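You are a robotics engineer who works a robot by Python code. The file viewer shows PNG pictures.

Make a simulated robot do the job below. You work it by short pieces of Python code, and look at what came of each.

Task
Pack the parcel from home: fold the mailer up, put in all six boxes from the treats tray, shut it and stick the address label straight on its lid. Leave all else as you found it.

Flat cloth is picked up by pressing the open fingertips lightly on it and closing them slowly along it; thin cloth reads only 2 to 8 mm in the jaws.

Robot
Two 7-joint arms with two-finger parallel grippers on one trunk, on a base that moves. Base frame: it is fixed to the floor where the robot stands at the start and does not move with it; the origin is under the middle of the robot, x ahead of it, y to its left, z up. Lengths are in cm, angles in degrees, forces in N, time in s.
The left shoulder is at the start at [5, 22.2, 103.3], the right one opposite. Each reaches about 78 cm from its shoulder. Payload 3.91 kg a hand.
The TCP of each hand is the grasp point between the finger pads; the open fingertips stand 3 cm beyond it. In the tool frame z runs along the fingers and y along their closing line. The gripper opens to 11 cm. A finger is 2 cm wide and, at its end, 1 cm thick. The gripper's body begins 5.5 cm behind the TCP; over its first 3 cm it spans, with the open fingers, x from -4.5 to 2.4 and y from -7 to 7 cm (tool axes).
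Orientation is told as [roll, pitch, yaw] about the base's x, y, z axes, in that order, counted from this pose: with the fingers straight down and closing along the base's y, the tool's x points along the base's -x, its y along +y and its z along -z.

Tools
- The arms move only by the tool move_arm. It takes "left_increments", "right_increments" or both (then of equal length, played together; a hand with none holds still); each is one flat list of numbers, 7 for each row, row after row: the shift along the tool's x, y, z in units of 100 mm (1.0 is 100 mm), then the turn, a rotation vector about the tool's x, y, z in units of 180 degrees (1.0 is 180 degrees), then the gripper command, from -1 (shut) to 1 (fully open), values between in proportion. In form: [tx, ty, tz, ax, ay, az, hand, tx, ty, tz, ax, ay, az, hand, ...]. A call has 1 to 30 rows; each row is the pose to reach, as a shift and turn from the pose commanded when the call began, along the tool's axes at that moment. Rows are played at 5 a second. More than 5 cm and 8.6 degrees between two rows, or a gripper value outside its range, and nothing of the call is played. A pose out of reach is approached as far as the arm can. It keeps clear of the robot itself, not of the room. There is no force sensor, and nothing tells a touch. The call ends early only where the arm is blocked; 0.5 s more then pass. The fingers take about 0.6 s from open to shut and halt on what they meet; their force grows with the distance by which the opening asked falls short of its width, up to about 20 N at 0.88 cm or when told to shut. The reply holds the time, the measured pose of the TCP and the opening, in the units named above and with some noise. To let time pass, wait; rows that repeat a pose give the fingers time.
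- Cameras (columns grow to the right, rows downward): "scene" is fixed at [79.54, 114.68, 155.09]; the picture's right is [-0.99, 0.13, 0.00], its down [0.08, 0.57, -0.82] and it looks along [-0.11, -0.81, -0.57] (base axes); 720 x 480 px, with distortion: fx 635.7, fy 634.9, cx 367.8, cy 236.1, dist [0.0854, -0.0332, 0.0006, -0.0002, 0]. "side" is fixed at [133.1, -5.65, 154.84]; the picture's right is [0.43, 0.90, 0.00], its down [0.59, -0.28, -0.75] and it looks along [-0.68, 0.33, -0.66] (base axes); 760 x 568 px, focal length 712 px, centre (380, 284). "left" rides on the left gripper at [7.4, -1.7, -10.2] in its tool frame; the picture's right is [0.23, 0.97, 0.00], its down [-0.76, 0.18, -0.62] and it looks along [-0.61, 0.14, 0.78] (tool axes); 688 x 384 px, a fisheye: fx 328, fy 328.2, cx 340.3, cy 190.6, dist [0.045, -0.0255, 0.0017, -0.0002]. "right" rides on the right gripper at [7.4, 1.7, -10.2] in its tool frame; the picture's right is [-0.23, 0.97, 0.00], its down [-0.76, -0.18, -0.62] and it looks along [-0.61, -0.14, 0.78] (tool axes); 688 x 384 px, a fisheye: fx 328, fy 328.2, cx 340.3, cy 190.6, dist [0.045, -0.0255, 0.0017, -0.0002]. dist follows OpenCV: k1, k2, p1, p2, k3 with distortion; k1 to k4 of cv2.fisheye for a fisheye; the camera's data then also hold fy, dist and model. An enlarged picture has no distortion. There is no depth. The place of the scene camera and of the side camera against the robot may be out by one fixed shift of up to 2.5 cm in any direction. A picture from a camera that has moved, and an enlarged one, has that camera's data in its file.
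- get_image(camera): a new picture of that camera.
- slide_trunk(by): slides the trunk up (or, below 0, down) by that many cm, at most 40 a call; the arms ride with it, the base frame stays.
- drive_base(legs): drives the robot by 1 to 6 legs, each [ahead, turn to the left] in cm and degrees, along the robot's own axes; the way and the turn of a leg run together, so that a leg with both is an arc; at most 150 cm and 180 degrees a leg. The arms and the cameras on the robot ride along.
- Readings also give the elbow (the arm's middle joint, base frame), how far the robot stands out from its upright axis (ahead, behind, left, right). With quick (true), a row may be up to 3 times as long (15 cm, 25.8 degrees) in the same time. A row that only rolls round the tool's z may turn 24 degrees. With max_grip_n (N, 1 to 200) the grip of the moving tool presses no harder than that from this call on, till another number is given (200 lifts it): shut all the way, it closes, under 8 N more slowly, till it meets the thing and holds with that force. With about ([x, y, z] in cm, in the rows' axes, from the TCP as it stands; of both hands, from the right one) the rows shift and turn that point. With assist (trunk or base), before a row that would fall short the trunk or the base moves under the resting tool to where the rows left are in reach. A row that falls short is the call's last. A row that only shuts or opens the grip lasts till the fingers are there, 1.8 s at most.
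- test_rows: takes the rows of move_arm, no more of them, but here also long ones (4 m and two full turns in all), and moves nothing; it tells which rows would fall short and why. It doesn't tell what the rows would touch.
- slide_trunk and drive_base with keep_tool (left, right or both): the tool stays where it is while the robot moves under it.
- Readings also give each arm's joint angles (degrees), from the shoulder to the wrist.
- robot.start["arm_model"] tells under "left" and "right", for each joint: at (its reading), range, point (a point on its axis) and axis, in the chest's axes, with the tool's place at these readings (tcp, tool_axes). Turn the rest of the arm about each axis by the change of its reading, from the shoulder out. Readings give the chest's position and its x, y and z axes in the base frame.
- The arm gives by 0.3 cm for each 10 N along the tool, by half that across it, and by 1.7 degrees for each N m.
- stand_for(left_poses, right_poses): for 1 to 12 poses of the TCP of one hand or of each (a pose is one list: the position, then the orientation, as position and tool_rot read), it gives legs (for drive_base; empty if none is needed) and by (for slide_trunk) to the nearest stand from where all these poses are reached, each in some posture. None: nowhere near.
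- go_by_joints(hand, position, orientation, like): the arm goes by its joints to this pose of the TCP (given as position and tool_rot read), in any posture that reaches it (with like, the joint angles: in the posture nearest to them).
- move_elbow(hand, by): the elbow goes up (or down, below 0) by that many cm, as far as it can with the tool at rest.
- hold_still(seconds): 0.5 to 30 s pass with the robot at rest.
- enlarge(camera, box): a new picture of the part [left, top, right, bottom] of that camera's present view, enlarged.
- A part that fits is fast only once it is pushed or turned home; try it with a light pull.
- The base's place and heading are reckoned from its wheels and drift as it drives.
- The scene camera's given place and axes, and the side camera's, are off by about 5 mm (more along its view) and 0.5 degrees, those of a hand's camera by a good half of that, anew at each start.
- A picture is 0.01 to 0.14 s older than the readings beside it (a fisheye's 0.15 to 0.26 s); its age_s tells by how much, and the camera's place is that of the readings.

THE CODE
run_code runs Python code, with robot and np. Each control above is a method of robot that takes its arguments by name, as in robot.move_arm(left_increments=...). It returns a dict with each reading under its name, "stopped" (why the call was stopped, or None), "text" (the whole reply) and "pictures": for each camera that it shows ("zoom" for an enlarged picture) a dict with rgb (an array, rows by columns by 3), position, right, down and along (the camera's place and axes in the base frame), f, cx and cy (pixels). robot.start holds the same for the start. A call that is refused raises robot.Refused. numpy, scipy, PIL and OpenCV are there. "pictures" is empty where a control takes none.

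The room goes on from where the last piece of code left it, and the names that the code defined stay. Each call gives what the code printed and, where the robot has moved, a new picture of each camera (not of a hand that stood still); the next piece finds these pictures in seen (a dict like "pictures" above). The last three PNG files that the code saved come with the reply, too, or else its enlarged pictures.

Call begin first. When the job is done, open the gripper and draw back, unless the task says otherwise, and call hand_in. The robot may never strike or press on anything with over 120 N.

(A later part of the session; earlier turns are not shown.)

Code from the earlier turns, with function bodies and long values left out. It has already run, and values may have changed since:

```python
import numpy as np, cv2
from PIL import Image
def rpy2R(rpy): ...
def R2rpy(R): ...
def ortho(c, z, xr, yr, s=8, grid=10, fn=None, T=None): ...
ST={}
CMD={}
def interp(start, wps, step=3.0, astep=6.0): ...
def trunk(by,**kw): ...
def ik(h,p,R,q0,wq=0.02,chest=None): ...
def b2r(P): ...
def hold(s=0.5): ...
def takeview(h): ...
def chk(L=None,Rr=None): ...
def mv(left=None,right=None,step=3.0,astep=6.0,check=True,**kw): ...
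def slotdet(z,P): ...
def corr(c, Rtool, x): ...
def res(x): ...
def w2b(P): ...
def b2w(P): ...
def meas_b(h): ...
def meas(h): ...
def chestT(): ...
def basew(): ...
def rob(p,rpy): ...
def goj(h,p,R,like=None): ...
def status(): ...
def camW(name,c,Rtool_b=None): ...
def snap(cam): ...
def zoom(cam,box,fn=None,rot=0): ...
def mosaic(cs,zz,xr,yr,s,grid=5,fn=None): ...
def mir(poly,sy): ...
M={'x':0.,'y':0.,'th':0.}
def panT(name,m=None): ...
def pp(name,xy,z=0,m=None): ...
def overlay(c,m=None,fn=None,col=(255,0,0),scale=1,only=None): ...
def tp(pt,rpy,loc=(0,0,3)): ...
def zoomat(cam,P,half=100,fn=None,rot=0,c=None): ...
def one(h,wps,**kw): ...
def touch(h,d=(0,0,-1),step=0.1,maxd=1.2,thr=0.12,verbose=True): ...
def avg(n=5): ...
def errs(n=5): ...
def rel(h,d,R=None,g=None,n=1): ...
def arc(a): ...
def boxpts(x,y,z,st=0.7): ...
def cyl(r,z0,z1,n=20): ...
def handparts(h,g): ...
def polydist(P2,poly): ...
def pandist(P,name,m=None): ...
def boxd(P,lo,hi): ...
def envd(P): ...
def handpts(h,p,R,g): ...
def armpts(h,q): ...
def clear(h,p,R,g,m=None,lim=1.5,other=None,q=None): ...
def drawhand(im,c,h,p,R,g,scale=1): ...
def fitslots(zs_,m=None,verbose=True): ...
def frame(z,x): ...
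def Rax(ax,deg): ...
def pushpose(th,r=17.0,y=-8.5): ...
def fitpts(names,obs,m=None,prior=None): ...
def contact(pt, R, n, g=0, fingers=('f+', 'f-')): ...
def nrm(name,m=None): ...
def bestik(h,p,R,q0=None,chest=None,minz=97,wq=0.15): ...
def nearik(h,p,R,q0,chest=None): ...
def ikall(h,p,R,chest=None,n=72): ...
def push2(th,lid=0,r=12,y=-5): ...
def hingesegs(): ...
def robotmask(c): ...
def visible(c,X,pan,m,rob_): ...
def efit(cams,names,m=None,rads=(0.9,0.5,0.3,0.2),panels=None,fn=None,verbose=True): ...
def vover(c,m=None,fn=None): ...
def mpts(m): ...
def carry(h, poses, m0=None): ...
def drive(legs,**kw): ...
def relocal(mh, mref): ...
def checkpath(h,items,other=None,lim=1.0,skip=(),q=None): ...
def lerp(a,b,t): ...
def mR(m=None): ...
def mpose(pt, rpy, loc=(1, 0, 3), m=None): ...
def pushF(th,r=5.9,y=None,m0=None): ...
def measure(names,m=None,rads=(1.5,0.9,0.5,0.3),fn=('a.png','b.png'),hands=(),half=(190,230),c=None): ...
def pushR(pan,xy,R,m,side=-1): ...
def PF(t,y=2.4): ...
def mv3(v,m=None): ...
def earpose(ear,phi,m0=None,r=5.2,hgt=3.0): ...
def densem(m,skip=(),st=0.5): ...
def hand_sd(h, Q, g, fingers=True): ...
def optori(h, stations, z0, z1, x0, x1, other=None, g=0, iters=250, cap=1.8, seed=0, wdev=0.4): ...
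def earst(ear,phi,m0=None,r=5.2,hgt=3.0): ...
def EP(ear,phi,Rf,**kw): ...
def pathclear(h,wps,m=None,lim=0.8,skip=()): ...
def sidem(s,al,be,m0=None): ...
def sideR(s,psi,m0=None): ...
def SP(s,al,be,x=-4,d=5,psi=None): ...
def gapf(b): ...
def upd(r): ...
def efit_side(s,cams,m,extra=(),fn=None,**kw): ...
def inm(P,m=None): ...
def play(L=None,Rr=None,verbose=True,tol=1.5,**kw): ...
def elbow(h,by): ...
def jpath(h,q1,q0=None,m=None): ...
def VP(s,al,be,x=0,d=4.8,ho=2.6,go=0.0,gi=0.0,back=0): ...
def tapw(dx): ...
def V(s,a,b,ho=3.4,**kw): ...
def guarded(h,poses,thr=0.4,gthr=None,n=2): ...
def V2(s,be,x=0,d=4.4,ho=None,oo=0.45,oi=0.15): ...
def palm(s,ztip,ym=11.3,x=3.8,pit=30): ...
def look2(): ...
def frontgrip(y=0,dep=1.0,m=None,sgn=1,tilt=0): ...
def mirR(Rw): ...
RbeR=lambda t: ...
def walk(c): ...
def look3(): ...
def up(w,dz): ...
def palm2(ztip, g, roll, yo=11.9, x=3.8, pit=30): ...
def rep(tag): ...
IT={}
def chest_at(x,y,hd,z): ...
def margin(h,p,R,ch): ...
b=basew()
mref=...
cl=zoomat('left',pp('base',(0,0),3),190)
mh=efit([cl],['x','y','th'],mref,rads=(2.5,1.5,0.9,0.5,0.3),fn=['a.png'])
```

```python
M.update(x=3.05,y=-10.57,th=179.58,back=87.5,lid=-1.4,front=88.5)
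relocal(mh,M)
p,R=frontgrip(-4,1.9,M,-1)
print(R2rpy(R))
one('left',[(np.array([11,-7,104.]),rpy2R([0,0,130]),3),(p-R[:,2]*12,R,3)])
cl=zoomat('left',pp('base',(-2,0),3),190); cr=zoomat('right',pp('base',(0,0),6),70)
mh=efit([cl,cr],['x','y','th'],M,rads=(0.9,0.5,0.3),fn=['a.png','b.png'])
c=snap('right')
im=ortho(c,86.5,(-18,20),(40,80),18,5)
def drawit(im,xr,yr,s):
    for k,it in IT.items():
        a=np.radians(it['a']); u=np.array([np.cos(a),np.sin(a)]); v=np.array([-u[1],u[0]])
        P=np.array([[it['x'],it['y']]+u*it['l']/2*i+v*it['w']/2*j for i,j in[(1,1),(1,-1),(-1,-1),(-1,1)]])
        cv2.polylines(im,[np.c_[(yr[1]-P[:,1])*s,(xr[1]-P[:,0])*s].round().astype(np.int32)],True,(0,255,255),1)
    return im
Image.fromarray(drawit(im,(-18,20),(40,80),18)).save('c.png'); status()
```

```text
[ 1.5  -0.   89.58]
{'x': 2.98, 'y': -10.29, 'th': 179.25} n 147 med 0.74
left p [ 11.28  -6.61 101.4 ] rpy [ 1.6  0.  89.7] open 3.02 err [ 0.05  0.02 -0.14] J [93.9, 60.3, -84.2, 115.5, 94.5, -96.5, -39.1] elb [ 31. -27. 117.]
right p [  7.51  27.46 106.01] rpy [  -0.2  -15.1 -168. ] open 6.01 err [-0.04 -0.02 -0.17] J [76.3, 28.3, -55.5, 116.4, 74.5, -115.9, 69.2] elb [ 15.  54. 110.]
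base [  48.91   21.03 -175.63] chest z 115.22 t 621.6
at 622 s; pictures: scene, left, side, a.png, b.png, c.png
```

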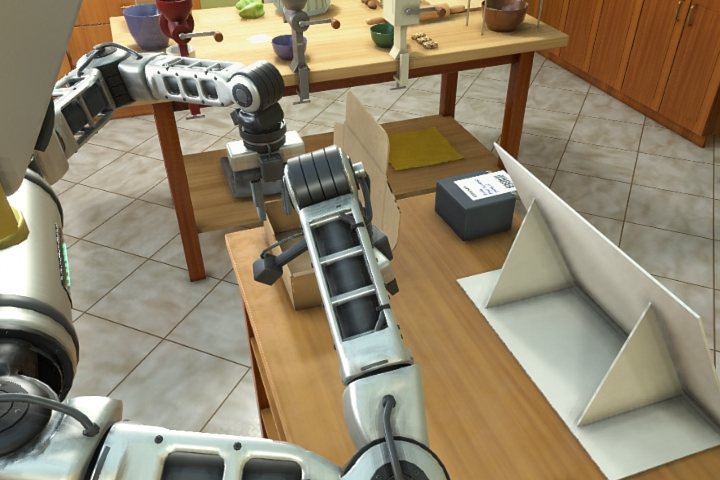

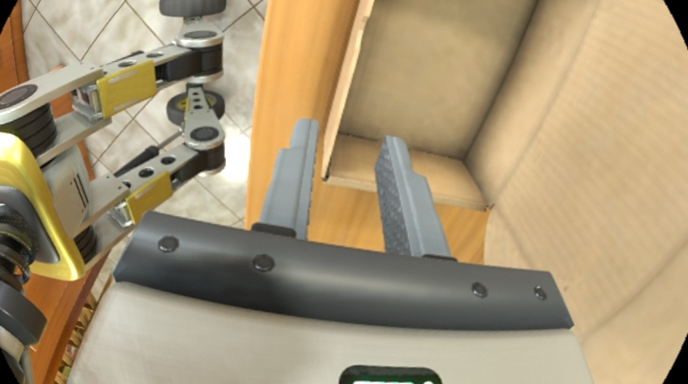

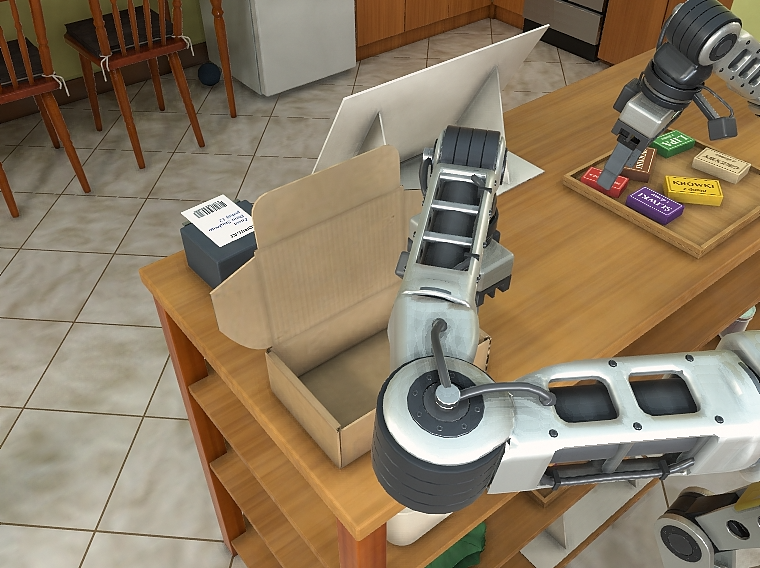

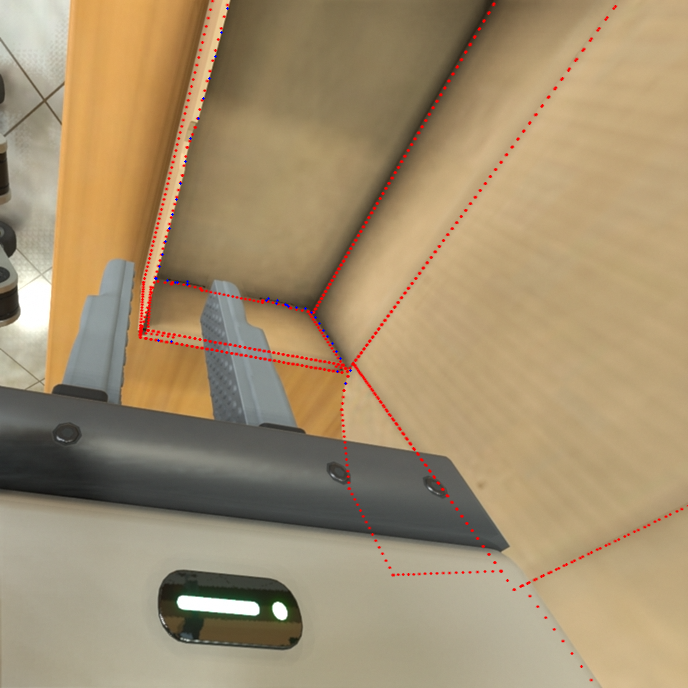

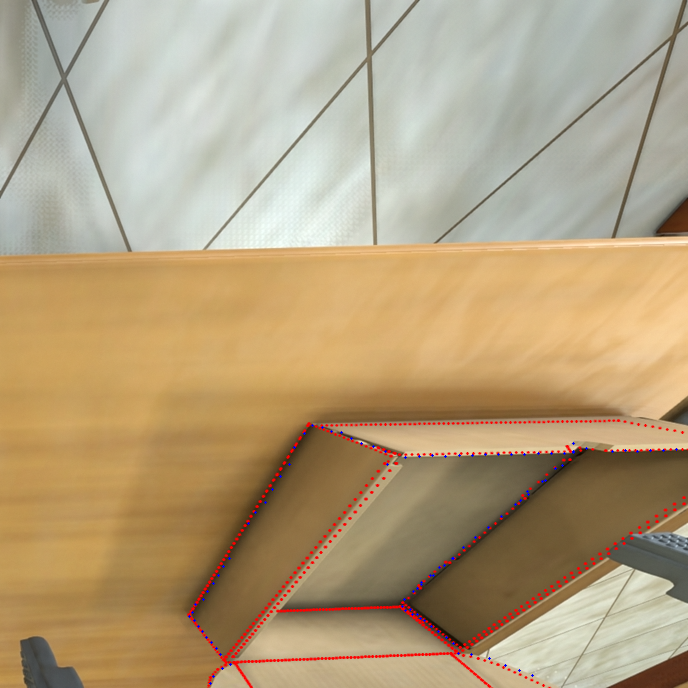

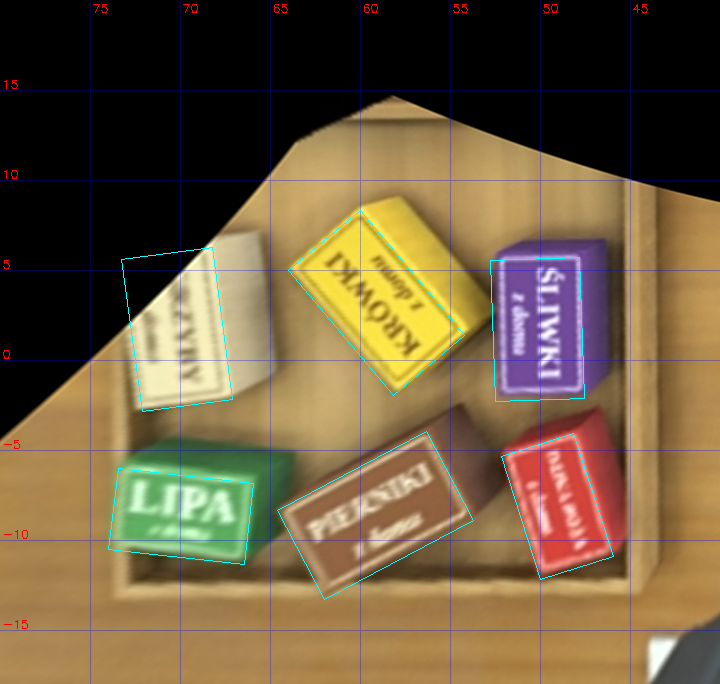

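```python
one('right',[(np.array([2,58,106.]),rpy2R([0,-8,180]),7)])
p,R=frontgrip(-4,1.9,M,-1)
one('left',[(p,R,3.0)],step=2)
one('left',[(p,R,0,4)],check=False)
print(ST['left_opening'],(meas('left')[0]-CMD['left'][0])@mR())
tgt=(3.0,19,180)
Mt=dict(M,x=tgt[0],y=tgt[1],th=tgt[2])
one('left',[frontgrip(-4,1.9,Mt,-1)+(0,)],step=2)
M.update(Mt)
print(ST['left_opening'],(meas('left')[0]-CMD['left'][0])@mR())
one('left',[rel('left',[0,0,0],None,2.6,3)],check=False)
one('left',[rel('left',[0.3,0,9],None,2.6),(np.array([10,-8,106.]),rpy2R([0,-10,140]),2.6)])
m=measure(['x','y','th','front','back','lid'],fn=('a.png','b.png'))
status()
```

```text
0.27 [-0.02  0.13 -0.06]
0.27 [-0.1   0.06 -0.04]
{'x': 3.08, 'y': 18.97, 'th': 180.07, 'front': 90.25, 'back': 87.0, 'lid': -0.79} n 215 med 0.37
left p [ 10.03  -8.1  105.94] rpy [  0.2 -10.1 140.2] open 2.64 err [ 0.03 -0.1  -0.06] J [87.3, 64.0, -69.0, 113.9, 95.4, -97.5, 6.3] elb [ 33. -29. 116.]
right p [  1.97  57.98 105.69] rpy [   0.1   -7.6 -179.9] open 7.02 err [-0.03 -0.02 -0.31] J [81.3, 71.7, -62.5, 97.2, 86.0, -102.7, 28.0] elb [ 29.  70. 115.]
base [  48.91   21.03 -175.63] chest z 115.69 t 635.4
at 635 s; pictures: scene, right, left, side, a.png, b.png
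```

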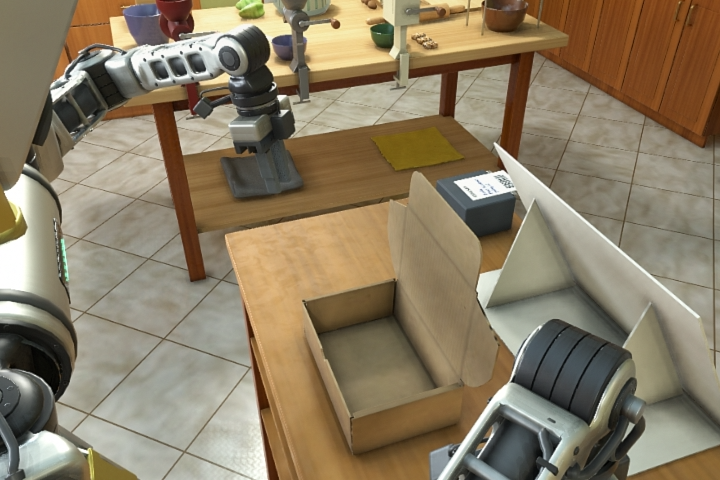

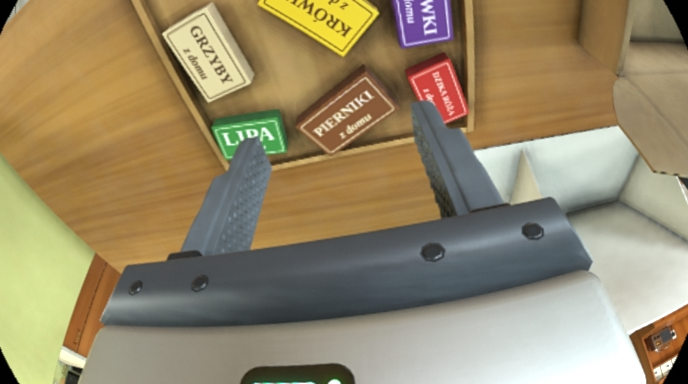

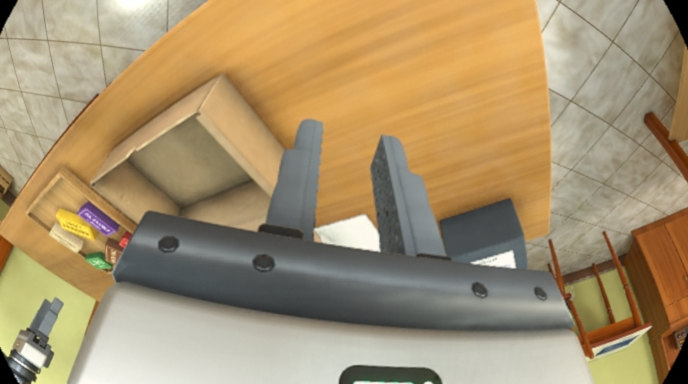

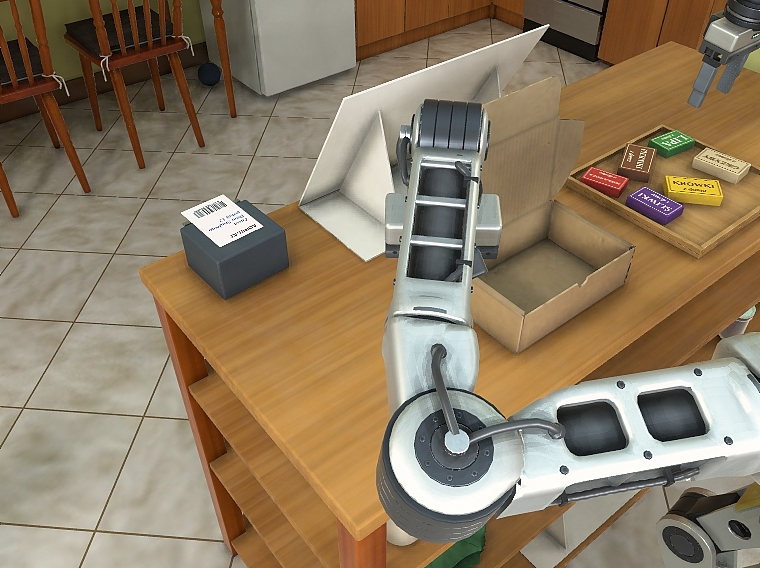

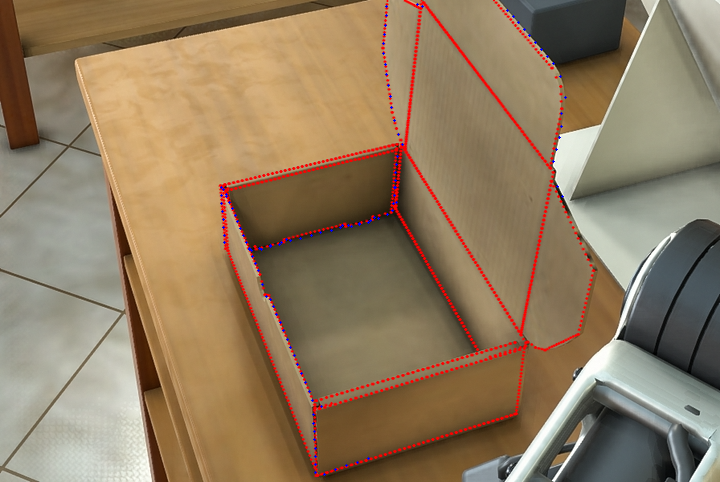

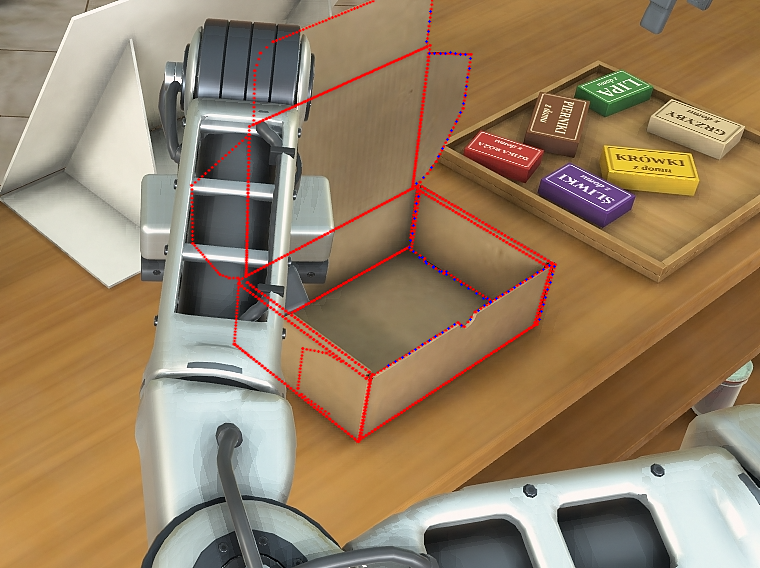

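```python
M.update({k:m[k] for k in ['x','y','th','back','lid']}); M['front']=89
one('right',[(np.array([-7,60,103.]),rpy2R([0,0,180]),11)])
v1=zoom('right',[150,0,540,300])
one('right',[(np.array([-1,54,106.]),rpy2R([0,0,180]),11)])
v2=zoom('right',[130,0,520,300])
for v,fn in((v1,'a.png'),(v2,'b.png')):
    im=ortho(v,86.5,(-16,16),(42,77),26,0)
    Image.fromarray(drawit(im,(-16,16),(42,77),26)).save(fn)
print(v1['position'],v2['position'])
```

```text
[  0.03  58.24 113.13] [  6.05  52.14 116.09]
at 638 s; pictures: scene, right, side, a.png, b.png
```

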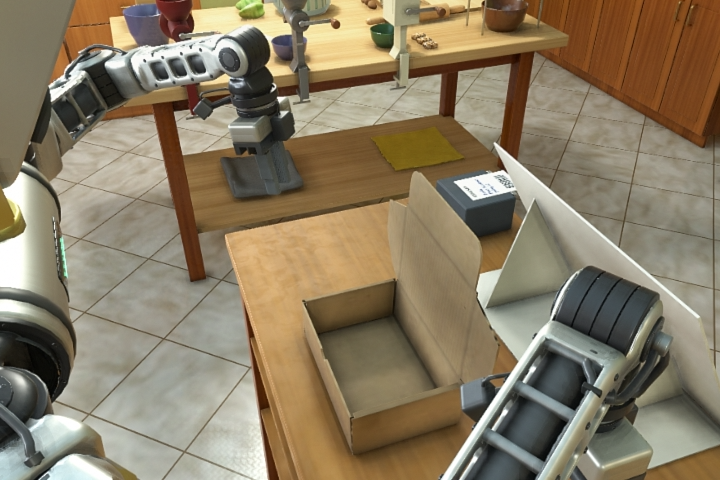

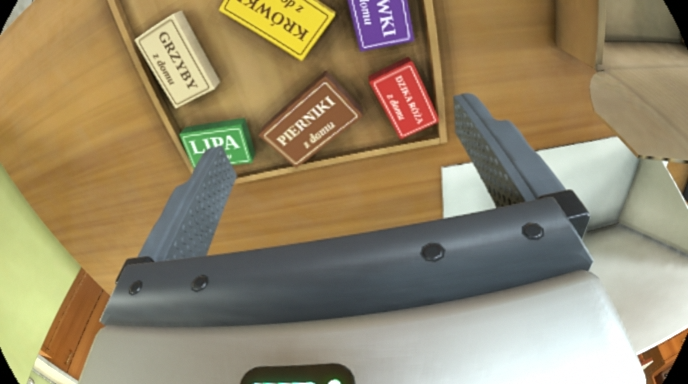

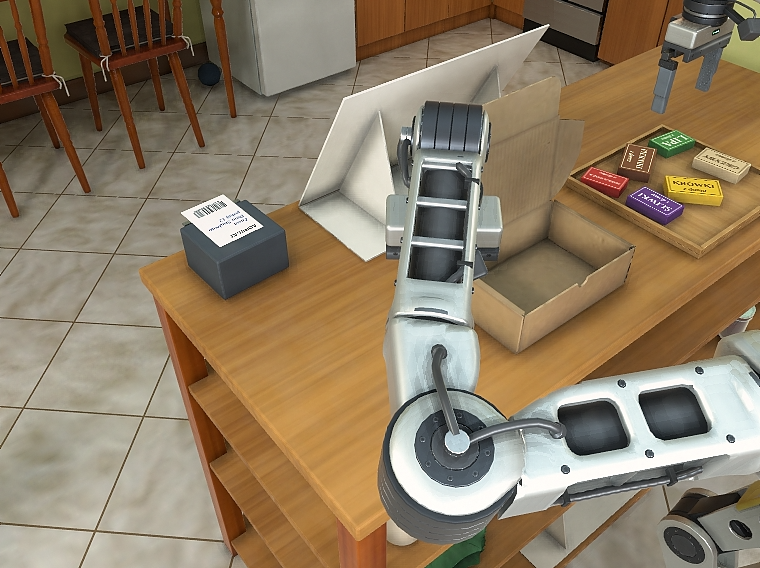

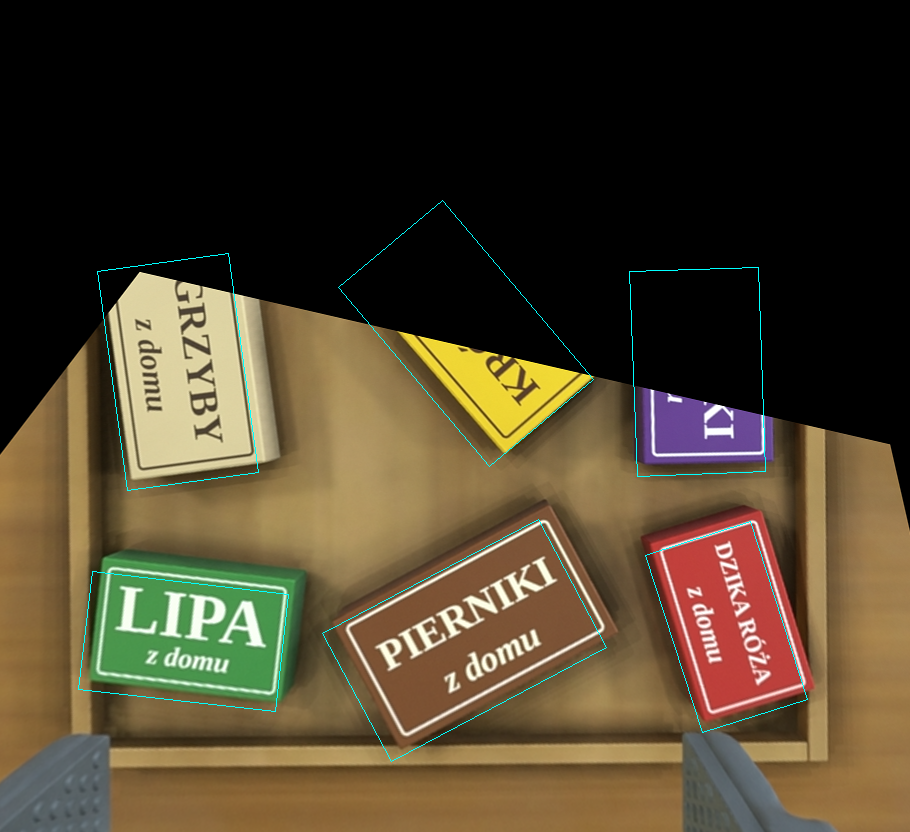

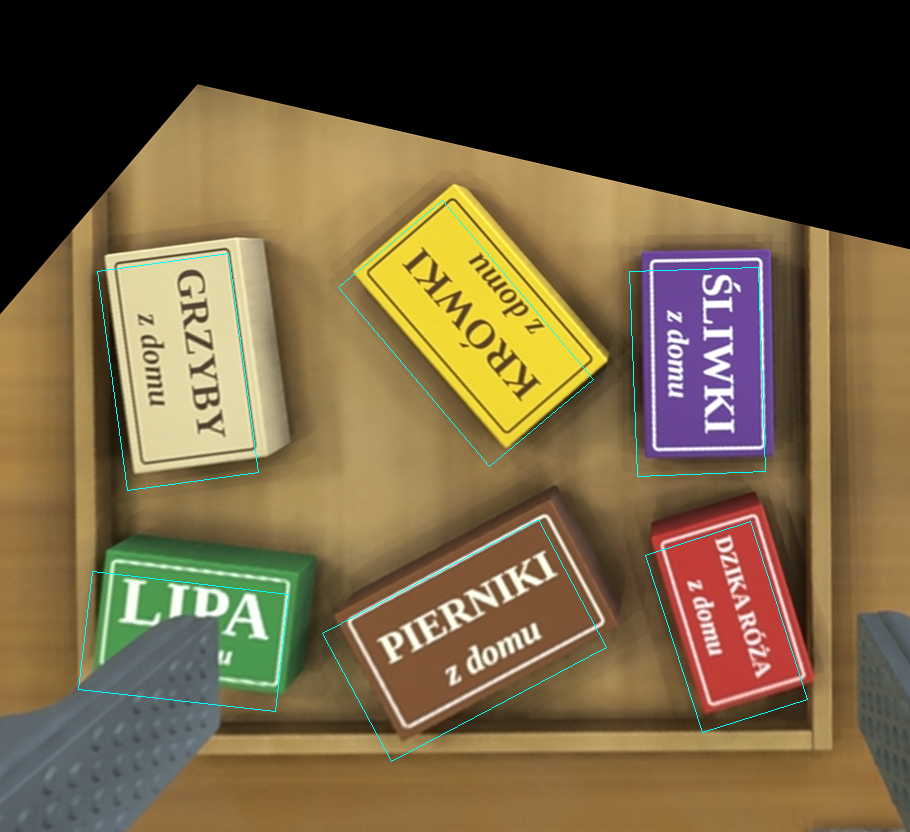

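```python
for k,v in dict(beige=(2.18,69.93,8.1,8.5,5.13),yellow=(3.7,58.57,41.1,9.0,5.0),purple=(2.27,49.86,1.1,7.9,4.85),red=(-7.58,48.84,16.2,7.15,4.37),brown=(-8.08,58.72,118.9,9.5,5.2),green=(-8.28,69.5,83.2,7.5,4.4)).items():
    IT[k].update(dict(zip('xyalw',v)))
one('right',[tp([-1.5,63.3,92],[0,0,190])+(0,),tp([-1.5,63.3,85.4],[0,0,190])+(0,)])
touch('right',step=0.15,maxd=1.2,thr=0.15); zf=(meas('right')[0]+meas('right')[1]@[0,0,3])[2]
one('right',[tp([-1.5,63.3,88.5],[0,0,190])+(0,),tp([3.7,58.57,88.5],[0,0,200])+(0,),tp([3.7,58.57,87.2],[0,0,200])+(0,)])
touch('right',step=0.15,maxd=1.2,thr=0.15); zt_=(meas('right')[0]+meas('right')[1]@[0,0,3])[2]
print(zf,zt_)
one('right',[tp([3.7,58.57,91],[0,-8,221.1])+(6.2,)])
c=snap('right'); status()
```

```text
touch right e0 0.32 [(-88.0, -0.07), (-87.85, -0.07), (-87.81, -0.18)]
touch right e0 0.36 [(-89.73, -0.04), (-89.73, -0.19)]
84.8100456924552 86.73011423013938
left p [ 10.06  -7.99 105.95] rpy [  0.2 -10.  140.1] open 2.64 err [ 0.06  0.01 -0.05] J [86.0, 64.1, -68.3, 114.2, 94.6, -97.4, 6.2] elb [ 33. -28. 116.]
right p [ 4.06 58.76 93.71] rpy [   0.2   -8.  -138.6] open 6.25 err [ 0.04 -0.08 -0.26] J [64.9, 79.0, -68.1, 100.4, 87.3, -80.5, -16.6] elb [ 33.  71. 114.]
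base [  48.91   21.03 -175.63] chest z 116.21 t 647.1
at 647 s; pictures: scene, right, side
```

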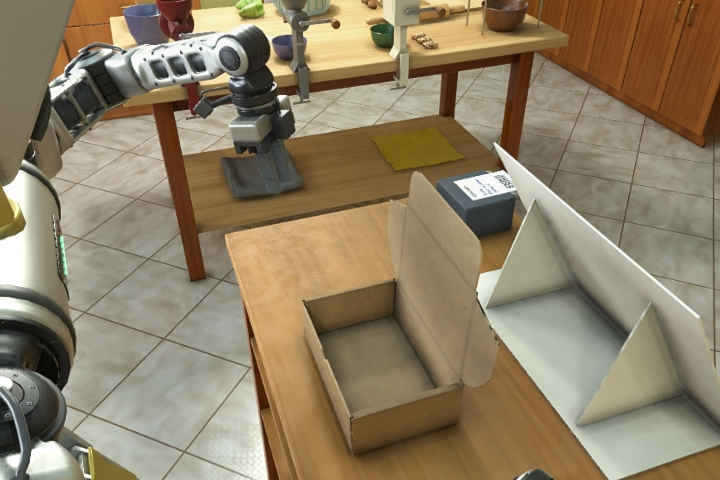

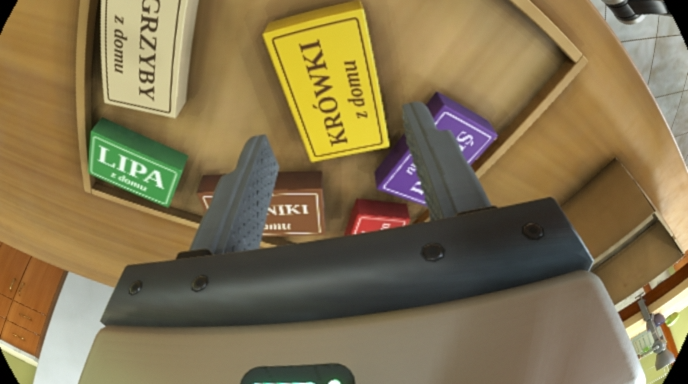

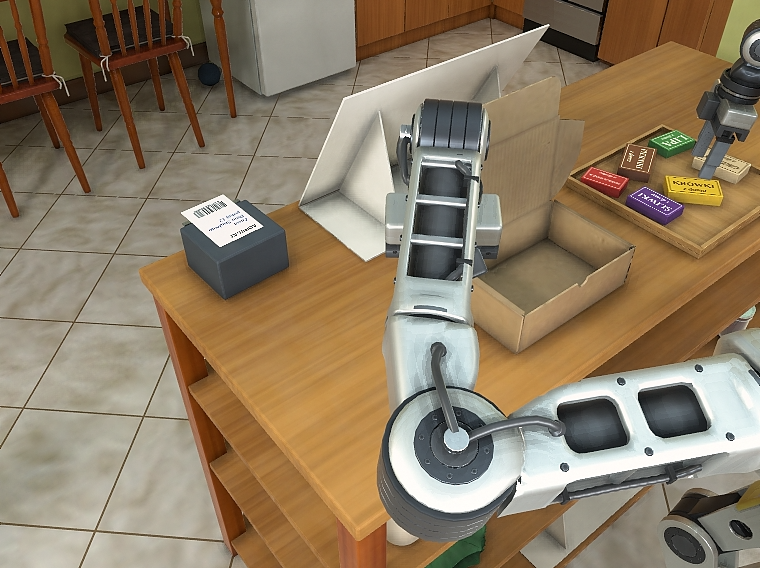

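```python
ZF=84.8; PIT=-8
def tipof(h): return meas(h)[0]+meas(h)[1]@[0,0,3]
def gotip(h,P,R,g,n=2,fix=True,step=2.0):
    # bring the fingertips' middle to P, taking out the arm's sag seen at the last rest
    off=(meas(h)[0]-CMD[h][0]) if fix else np.zeros(3); off=np.clip(off,-0.4,0.4)*[0,0,1]
    one(h,[(np.array(P,float)-3*R[:,2]-off,R,g,n)],step=step)
    return tipof(h)-P
def pick(k,yaw=None,along=0,extra=1.1,side=0,bylen=False,ztip=0.5,show=None):
    it=IT[k]; yaw=it['a']+180 if yaw is None else yaw
    R=rpy2R([0,PIT,yaw]); u=np.array([np.cos(np.radians(yaw)),np.sin(np.radians(yaw)),0]); v=np.array([-u[1],u[0],0])
    P=np.array([it['x'],it['y'],ZF+ztip])+u*along+v*side; g=(it['l'] if bylen else it['w'])+extra
    one('right',[(P+[0,0,6]-3*R[:,2],R,g)])
    gotip('right',P+[0,0,2.2],R,g,fix=False)
    if show: zoomat('right',P,110,show)
    e1=gotip('right',P+[0,0,0.9],R,g); e0=meas('right')[0]-CMD['right'][0]
    e=gotip('right',P,R,g,fix=False) if False else None
    one('right',[rel('right',[0,0,-0.9],None,g,2)],check=False); e=tipof('right')-P
    print(k,'tip error',e1,e)
    if e[2]>0.45:
        one('right',[rel('right',[0,0,4],None,g,2)],check=False); raise RuntimeError('finger stands on something')
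    one('right',[rel('right',[0,0,0],None,0,5)],check=False,max_grip_n=12)
    it['tipz']=tipof('right')[2]-ZF; it['g']=ST['right_opening']; it['along']=along
    one('right',[rel('right',[0,0,2],None,0),rel('right',[0,0,9.5],None,0)],step=2)
    print('held',it['g'],ST['right_opening'],'tip above floor',round(it['tipz'],2))
def place(k,xm,ym,zb,rel_=0.7,yaw=0):
    it=IT[k]; R=mR()@rpy2R([0,PIT,yaw]); P=pp('base',(xm+it['along'],ym),0); P[2]=84.37+zb+it['tipz']
    hi=np.array([0,0,97-3-P[2]+0.5]); p0=CMD['right'][0]
    w=[]
    if p0[1]>42: w+=[(np.array([max(p0[0],4.5),max(min(p0[1],52),46),98.]),R,0),(np.array([5.5,33,98.]),R,0)]
    w+=[(P+hi-3*R[:,2],R,0),(P+[0,0,1.5]-3*R[:,2],R,0,2)]
    one('right',w)
    gotip('right',P+[0,0,0.5],R,0)
    e=gotip('right',P+[0,0,0.03],R,0,step=1)
    print('place',k,'error',e,'opening',ST['right_opening'])
    one('right',[rel('right',[0,0,0],None,it['g']+rel_,4)],check=False)
    one('right',[rel('right',[0,0,3],None,it['g']+rel_),(P+hi-3*R[:,2]+[1.5,0,0],R,it['g']+rel_)],step=2)
pick('yellow',show='a.png')
zoomat('side',tipof('right'),70,'b.png')
```

```text
yellow tip error [ 0.03 -0.13 -0.1 ] [-0.    0.1   0.14]
held 5.16 5.16 tip above floor 0.62
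at 653 s; pictures: scene, right, side, a.png, b.png
```

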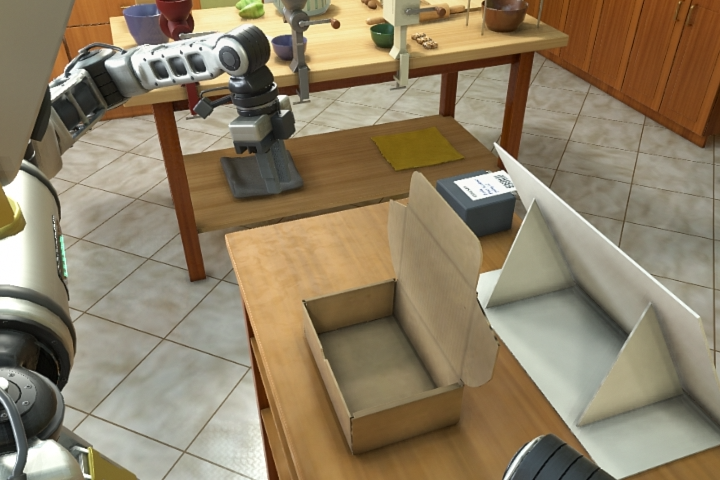

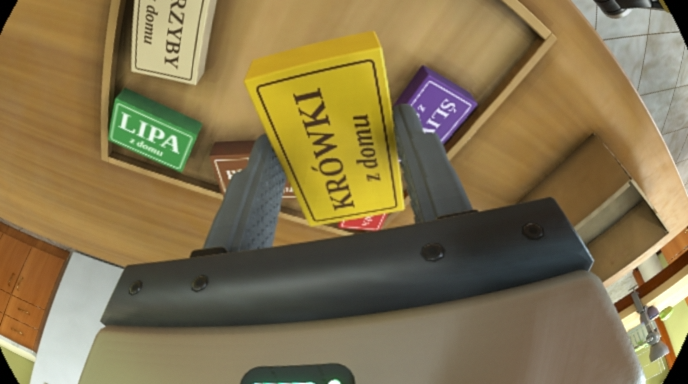

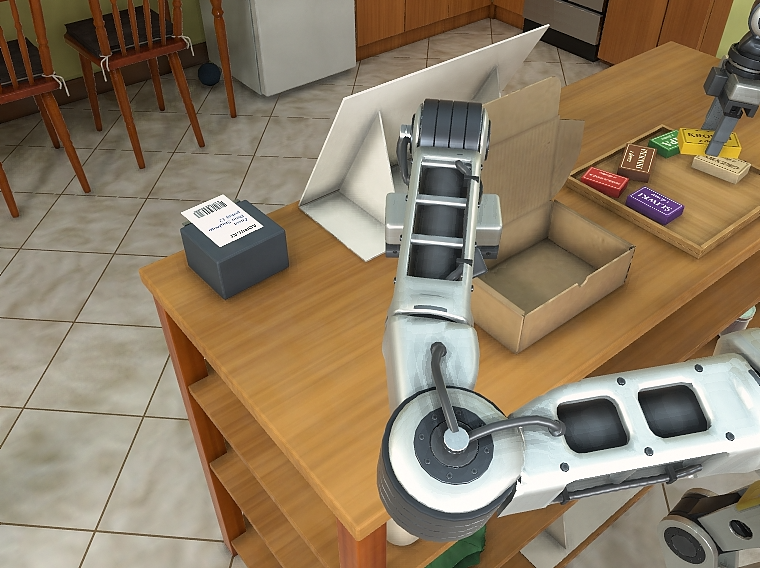

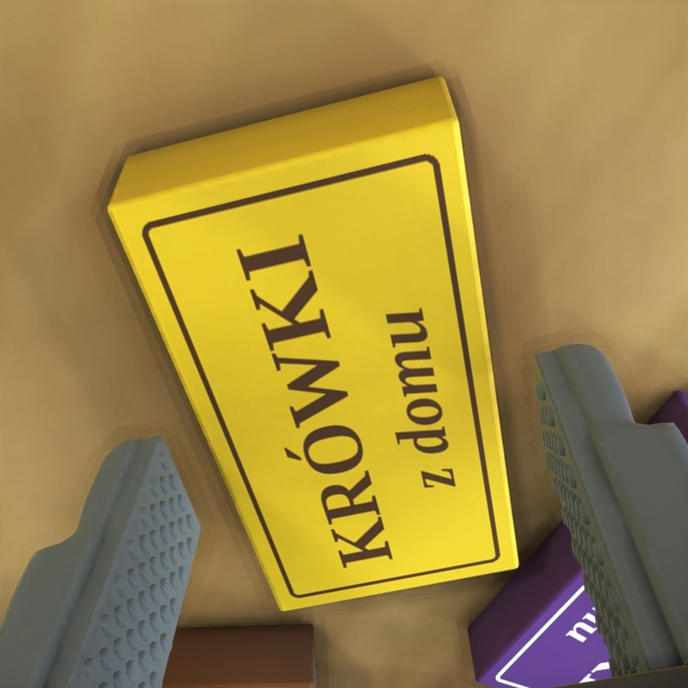

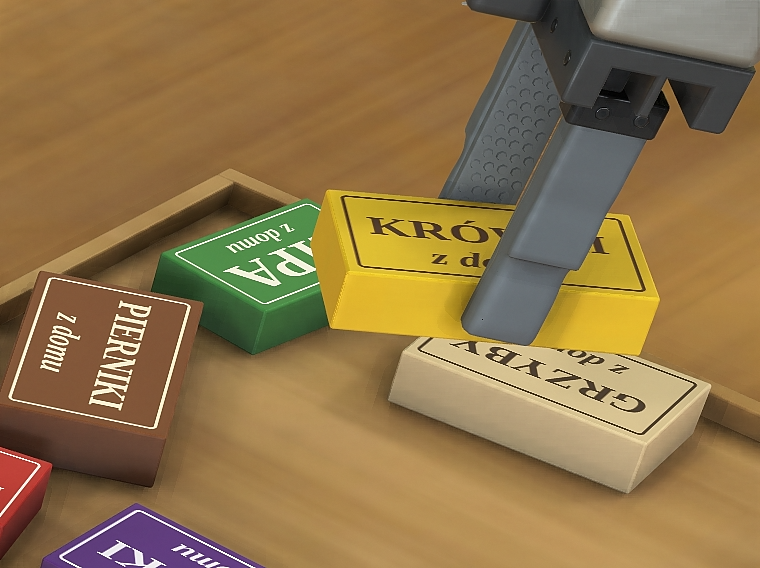

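```python
one('left',[(np.array([12,-16,106.]),rpy2R([0,-10,140]),0)])
place('yellow',1.5,3.35,0)
Image.fromarray(snap('right')['rgb']).save('a.png')
def totray(k,yaw):
    it=IT[k]; R=rpy2R([0,PIT,yaw])
    one('right',[(np.array([6,33,99.]),None,6),(np.array([5,48,99.]),None,6),(np.array([it['x']+2,max(it['y'],50),98.]),R,6)])
totray('brown',118.9)
pick('brown',yaw=118.9,along=-0.4,extra=1.0,show='b.png')
status()
```

```text
place yellow error [ 0.18  0.03 -0.06] opening 5.16
brown tip error [ 0.07 -0.01  0.17] [0.17 0.12 0.14]
held 5.51 5.51 tip above floor 0.64
left p [ 11.97 -15.94 105.88] rpy [  0.3 -10.  140.1] open 0.0 err [-0.03  0.06 -0.12] J [84.5, 76.4, -66.7, 111.9, 96.8, -97.3, -7.9] elb [ 39. -31. 116.]
right p [-7.66 57.93 97.84] rpy [ -0.6  -7.7 119.1] open 5.51 err [ 0.03 -0.07 -0.32] J [78.9, 51.6, -69.6, 68.8, 71.6, -97.6, 79.4] elb [ 21.  63. 113.]
base [  48.91   21.03 -175.63] chest z 116.05 t 675.6
at 676 s; pictures: scene, right, left, side, a.png, b.png
```

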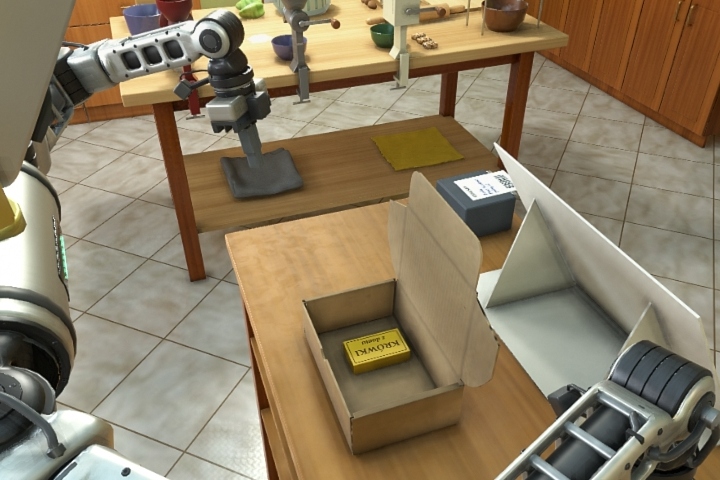

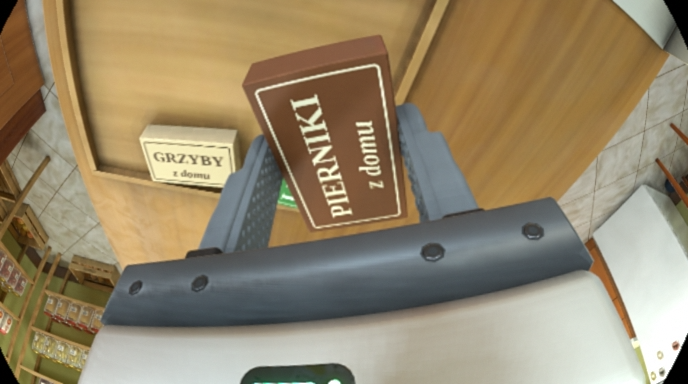

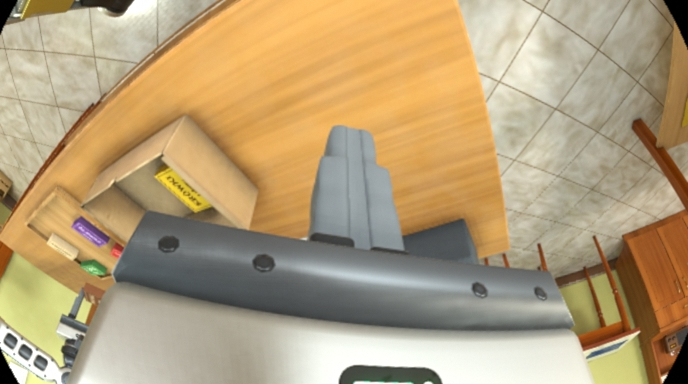

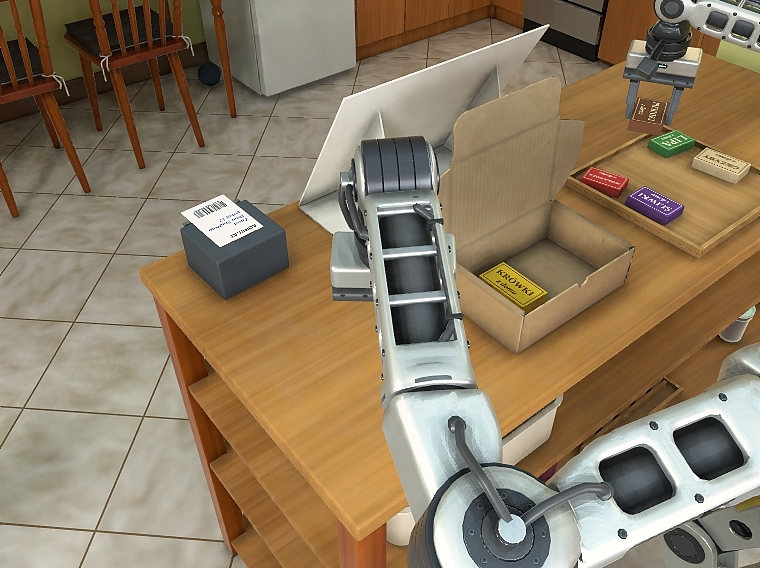

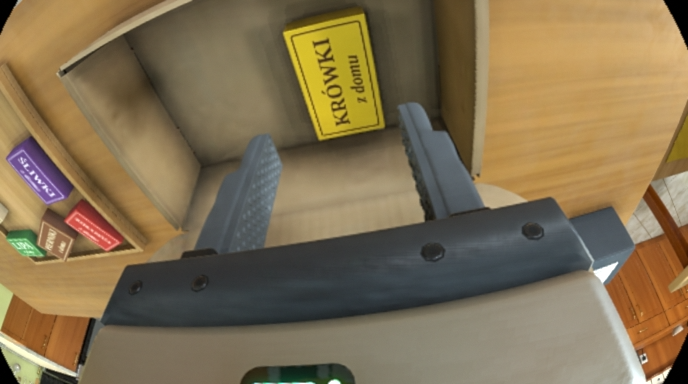

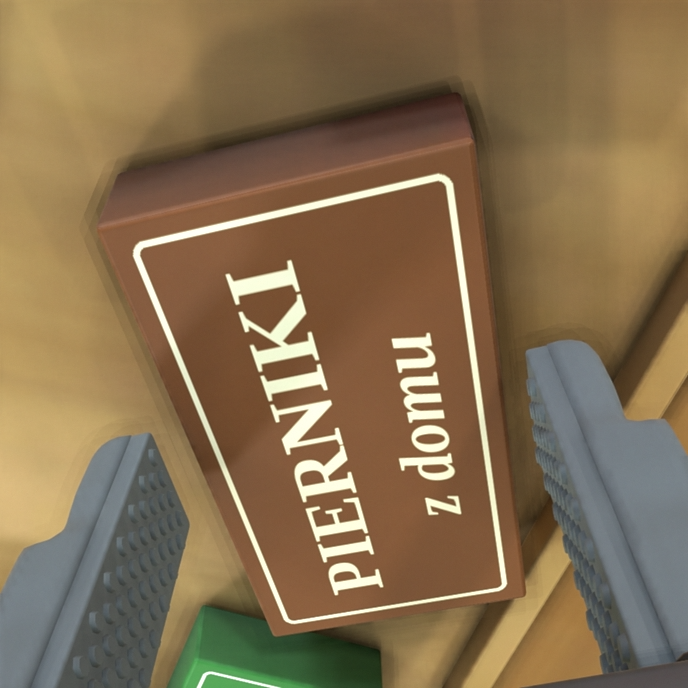

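```python
place('brown',1.5,-3.45,0)
Image.fromarray(snap('right')['rgb']).save('a.png')
IT['purple']['w']=4.95
totray('purple',181.1)
it=IT['purple']; R=rpy2R([0,PIT,181.1])
one('right',[(np.array([it['x'],it['y']+0.1,89.5])-3*R[:,2],R,5.75,2)])
v=zoom('right',[150,0,540,300]); im=ortho(v,86.7,(-14,12),(42,62),34,0); Image.fromarray(drawit(im,(-14,12),(42,62),34)).save('b.png')
status()
```

```text
place brown error [ 0.11  0.01 -0.  ] opening 5.51
left p [ 11.99 -15.94 105.88] rpy [  0.3 -10.  140.1] open 0.0 err [-0.01  0.06 -0.12] J [85.5, 76.3, -67.2, 111.7, 97.1, -97.7, -7.9] elb [ 39. -31. 116.]
right p [ 2.93 50.03 92.38] rpy [   0.    -7.7 -178.9] open 5.71 err [ 0.24  0.06 -0.09] J [67.6, 67.1, -71.6, 107.6, 76.1, -84.5, 42.4] elb [ 28.  68. 111.]
base [  48.91   21.03 -175.63] chest z 115.77 t 689.3
at 689 s; pictures: scene, right, side, a.png, b.png
```

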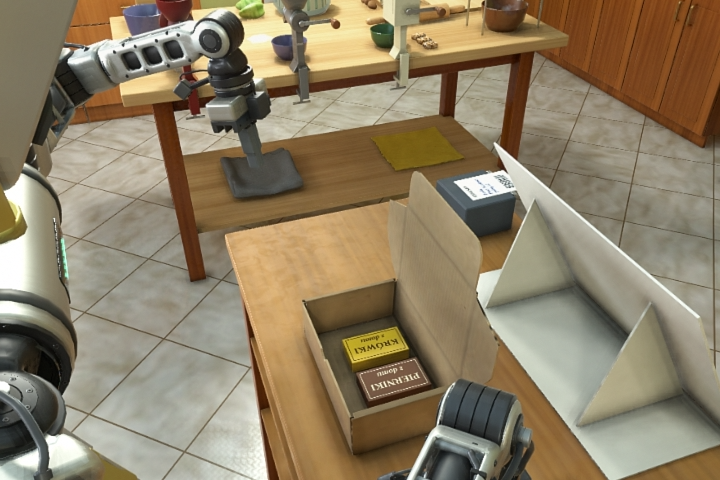

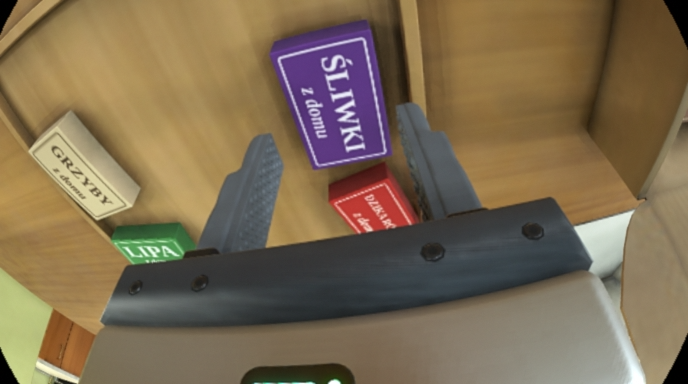

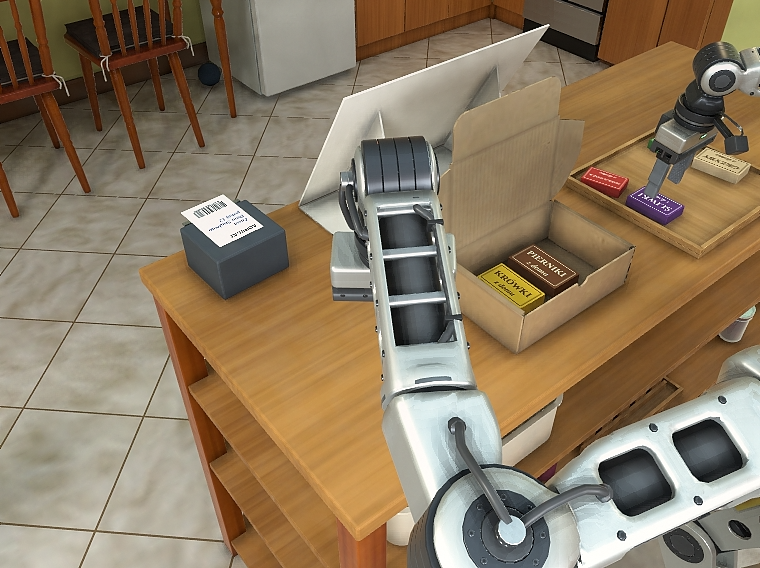

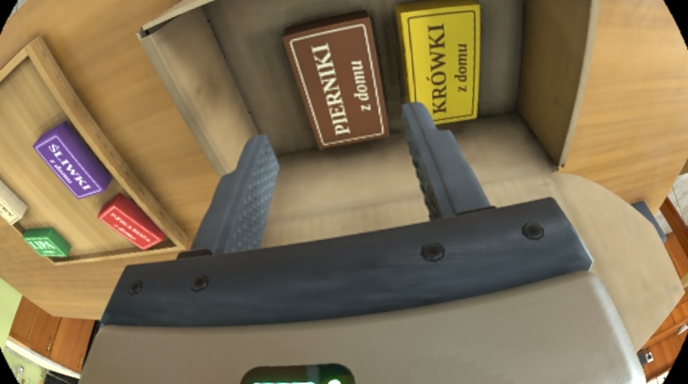

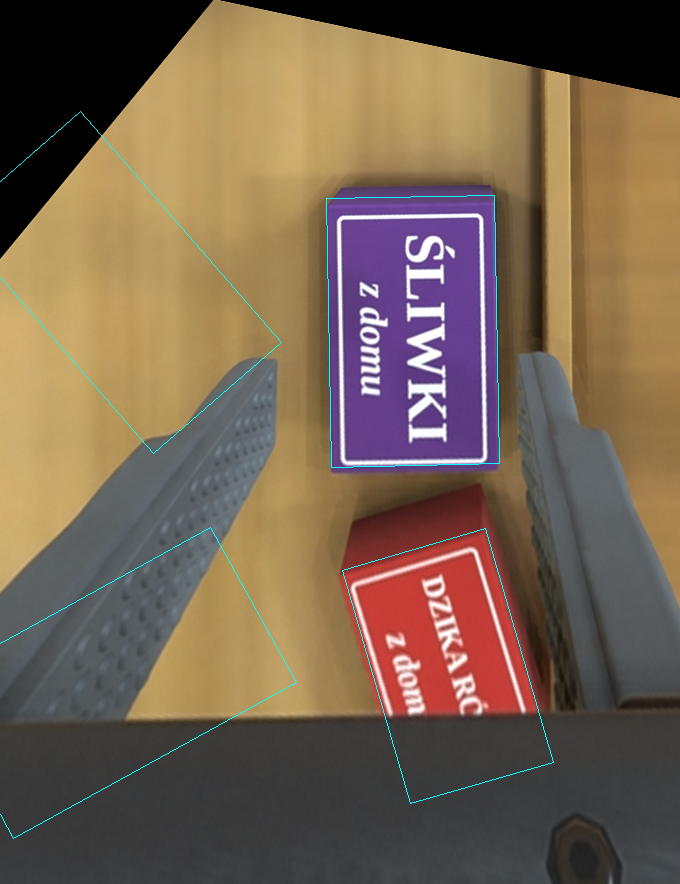

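```python
pick('purple',yaw=181.1,extra=0.6,side=0.02)
place('purple',1.5,-3.4,1.95)
Image.fromarray(snap('right')['rgb']).save('a.png')
IT['green']['w']=4.5
totray('green',180)
it=IT['green']
for yw in(83.2,263.2):
    R=rpy2R([0,PIT,yw]); P=np.array([it['x'],it['y'],85.3])
    print(yw,chk(None,interp(CMD['right'],[(P+[0,0,6]-3*R[:,2],R,5.5),(P-3*R[:,2],R,5.5)],3,6))[1][:300], nearik('right',P-3*R[:,2],R,ST['right_joint angles']))
status()
```

```text
purple tip error [0.19 0.04 0.07] [0.11 0.06 0.09]
held 4.95 4.95 tip above floor 0.58
place purple error [ 0.23 -0.03  0.16] opening 4.95
83.2 every row is in reach (array([ 71.94,  45.31, -67.04,  35.41,  66.67, -85.35,  89.97]), array([ 19.53,  60.81, 109.92]), np.float64(29.654337981394875))
263.2 right hand would fall short: row 16 (row 16: the arm is stretched; short by 2.1 cm and 0.0 degrees; the last pose is in reach with the trunk moved by -5.0 cm; with assist the robot looks for a place from which the rows are in reach) (None, None, -99)
left p [ 11.99 -15.94 105.88] rpy [  0.3 -10.  140.1] open 0.0 err [-0.01  0.06 -0.12] J [84.7, 76.4, -66.9, 111.9, 96.8, -97.3, -7.9] elb [ 39. -30. 116.]
right p [-6.27 69.43 97.65] rpy [   0.3   -7.6 -179.8] open 6.05 err [ 0.01 -0.07 -0.35] J [77.4, 61.4, -66.4, 57.3, 78.7, -89.6, -1.9] elb [ 25.  67. 114.]
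base [  48.91   21.03 -175.63] chest z 116.07 t 707.2
at 707 s; pictures: scene, right, side, a.png
```

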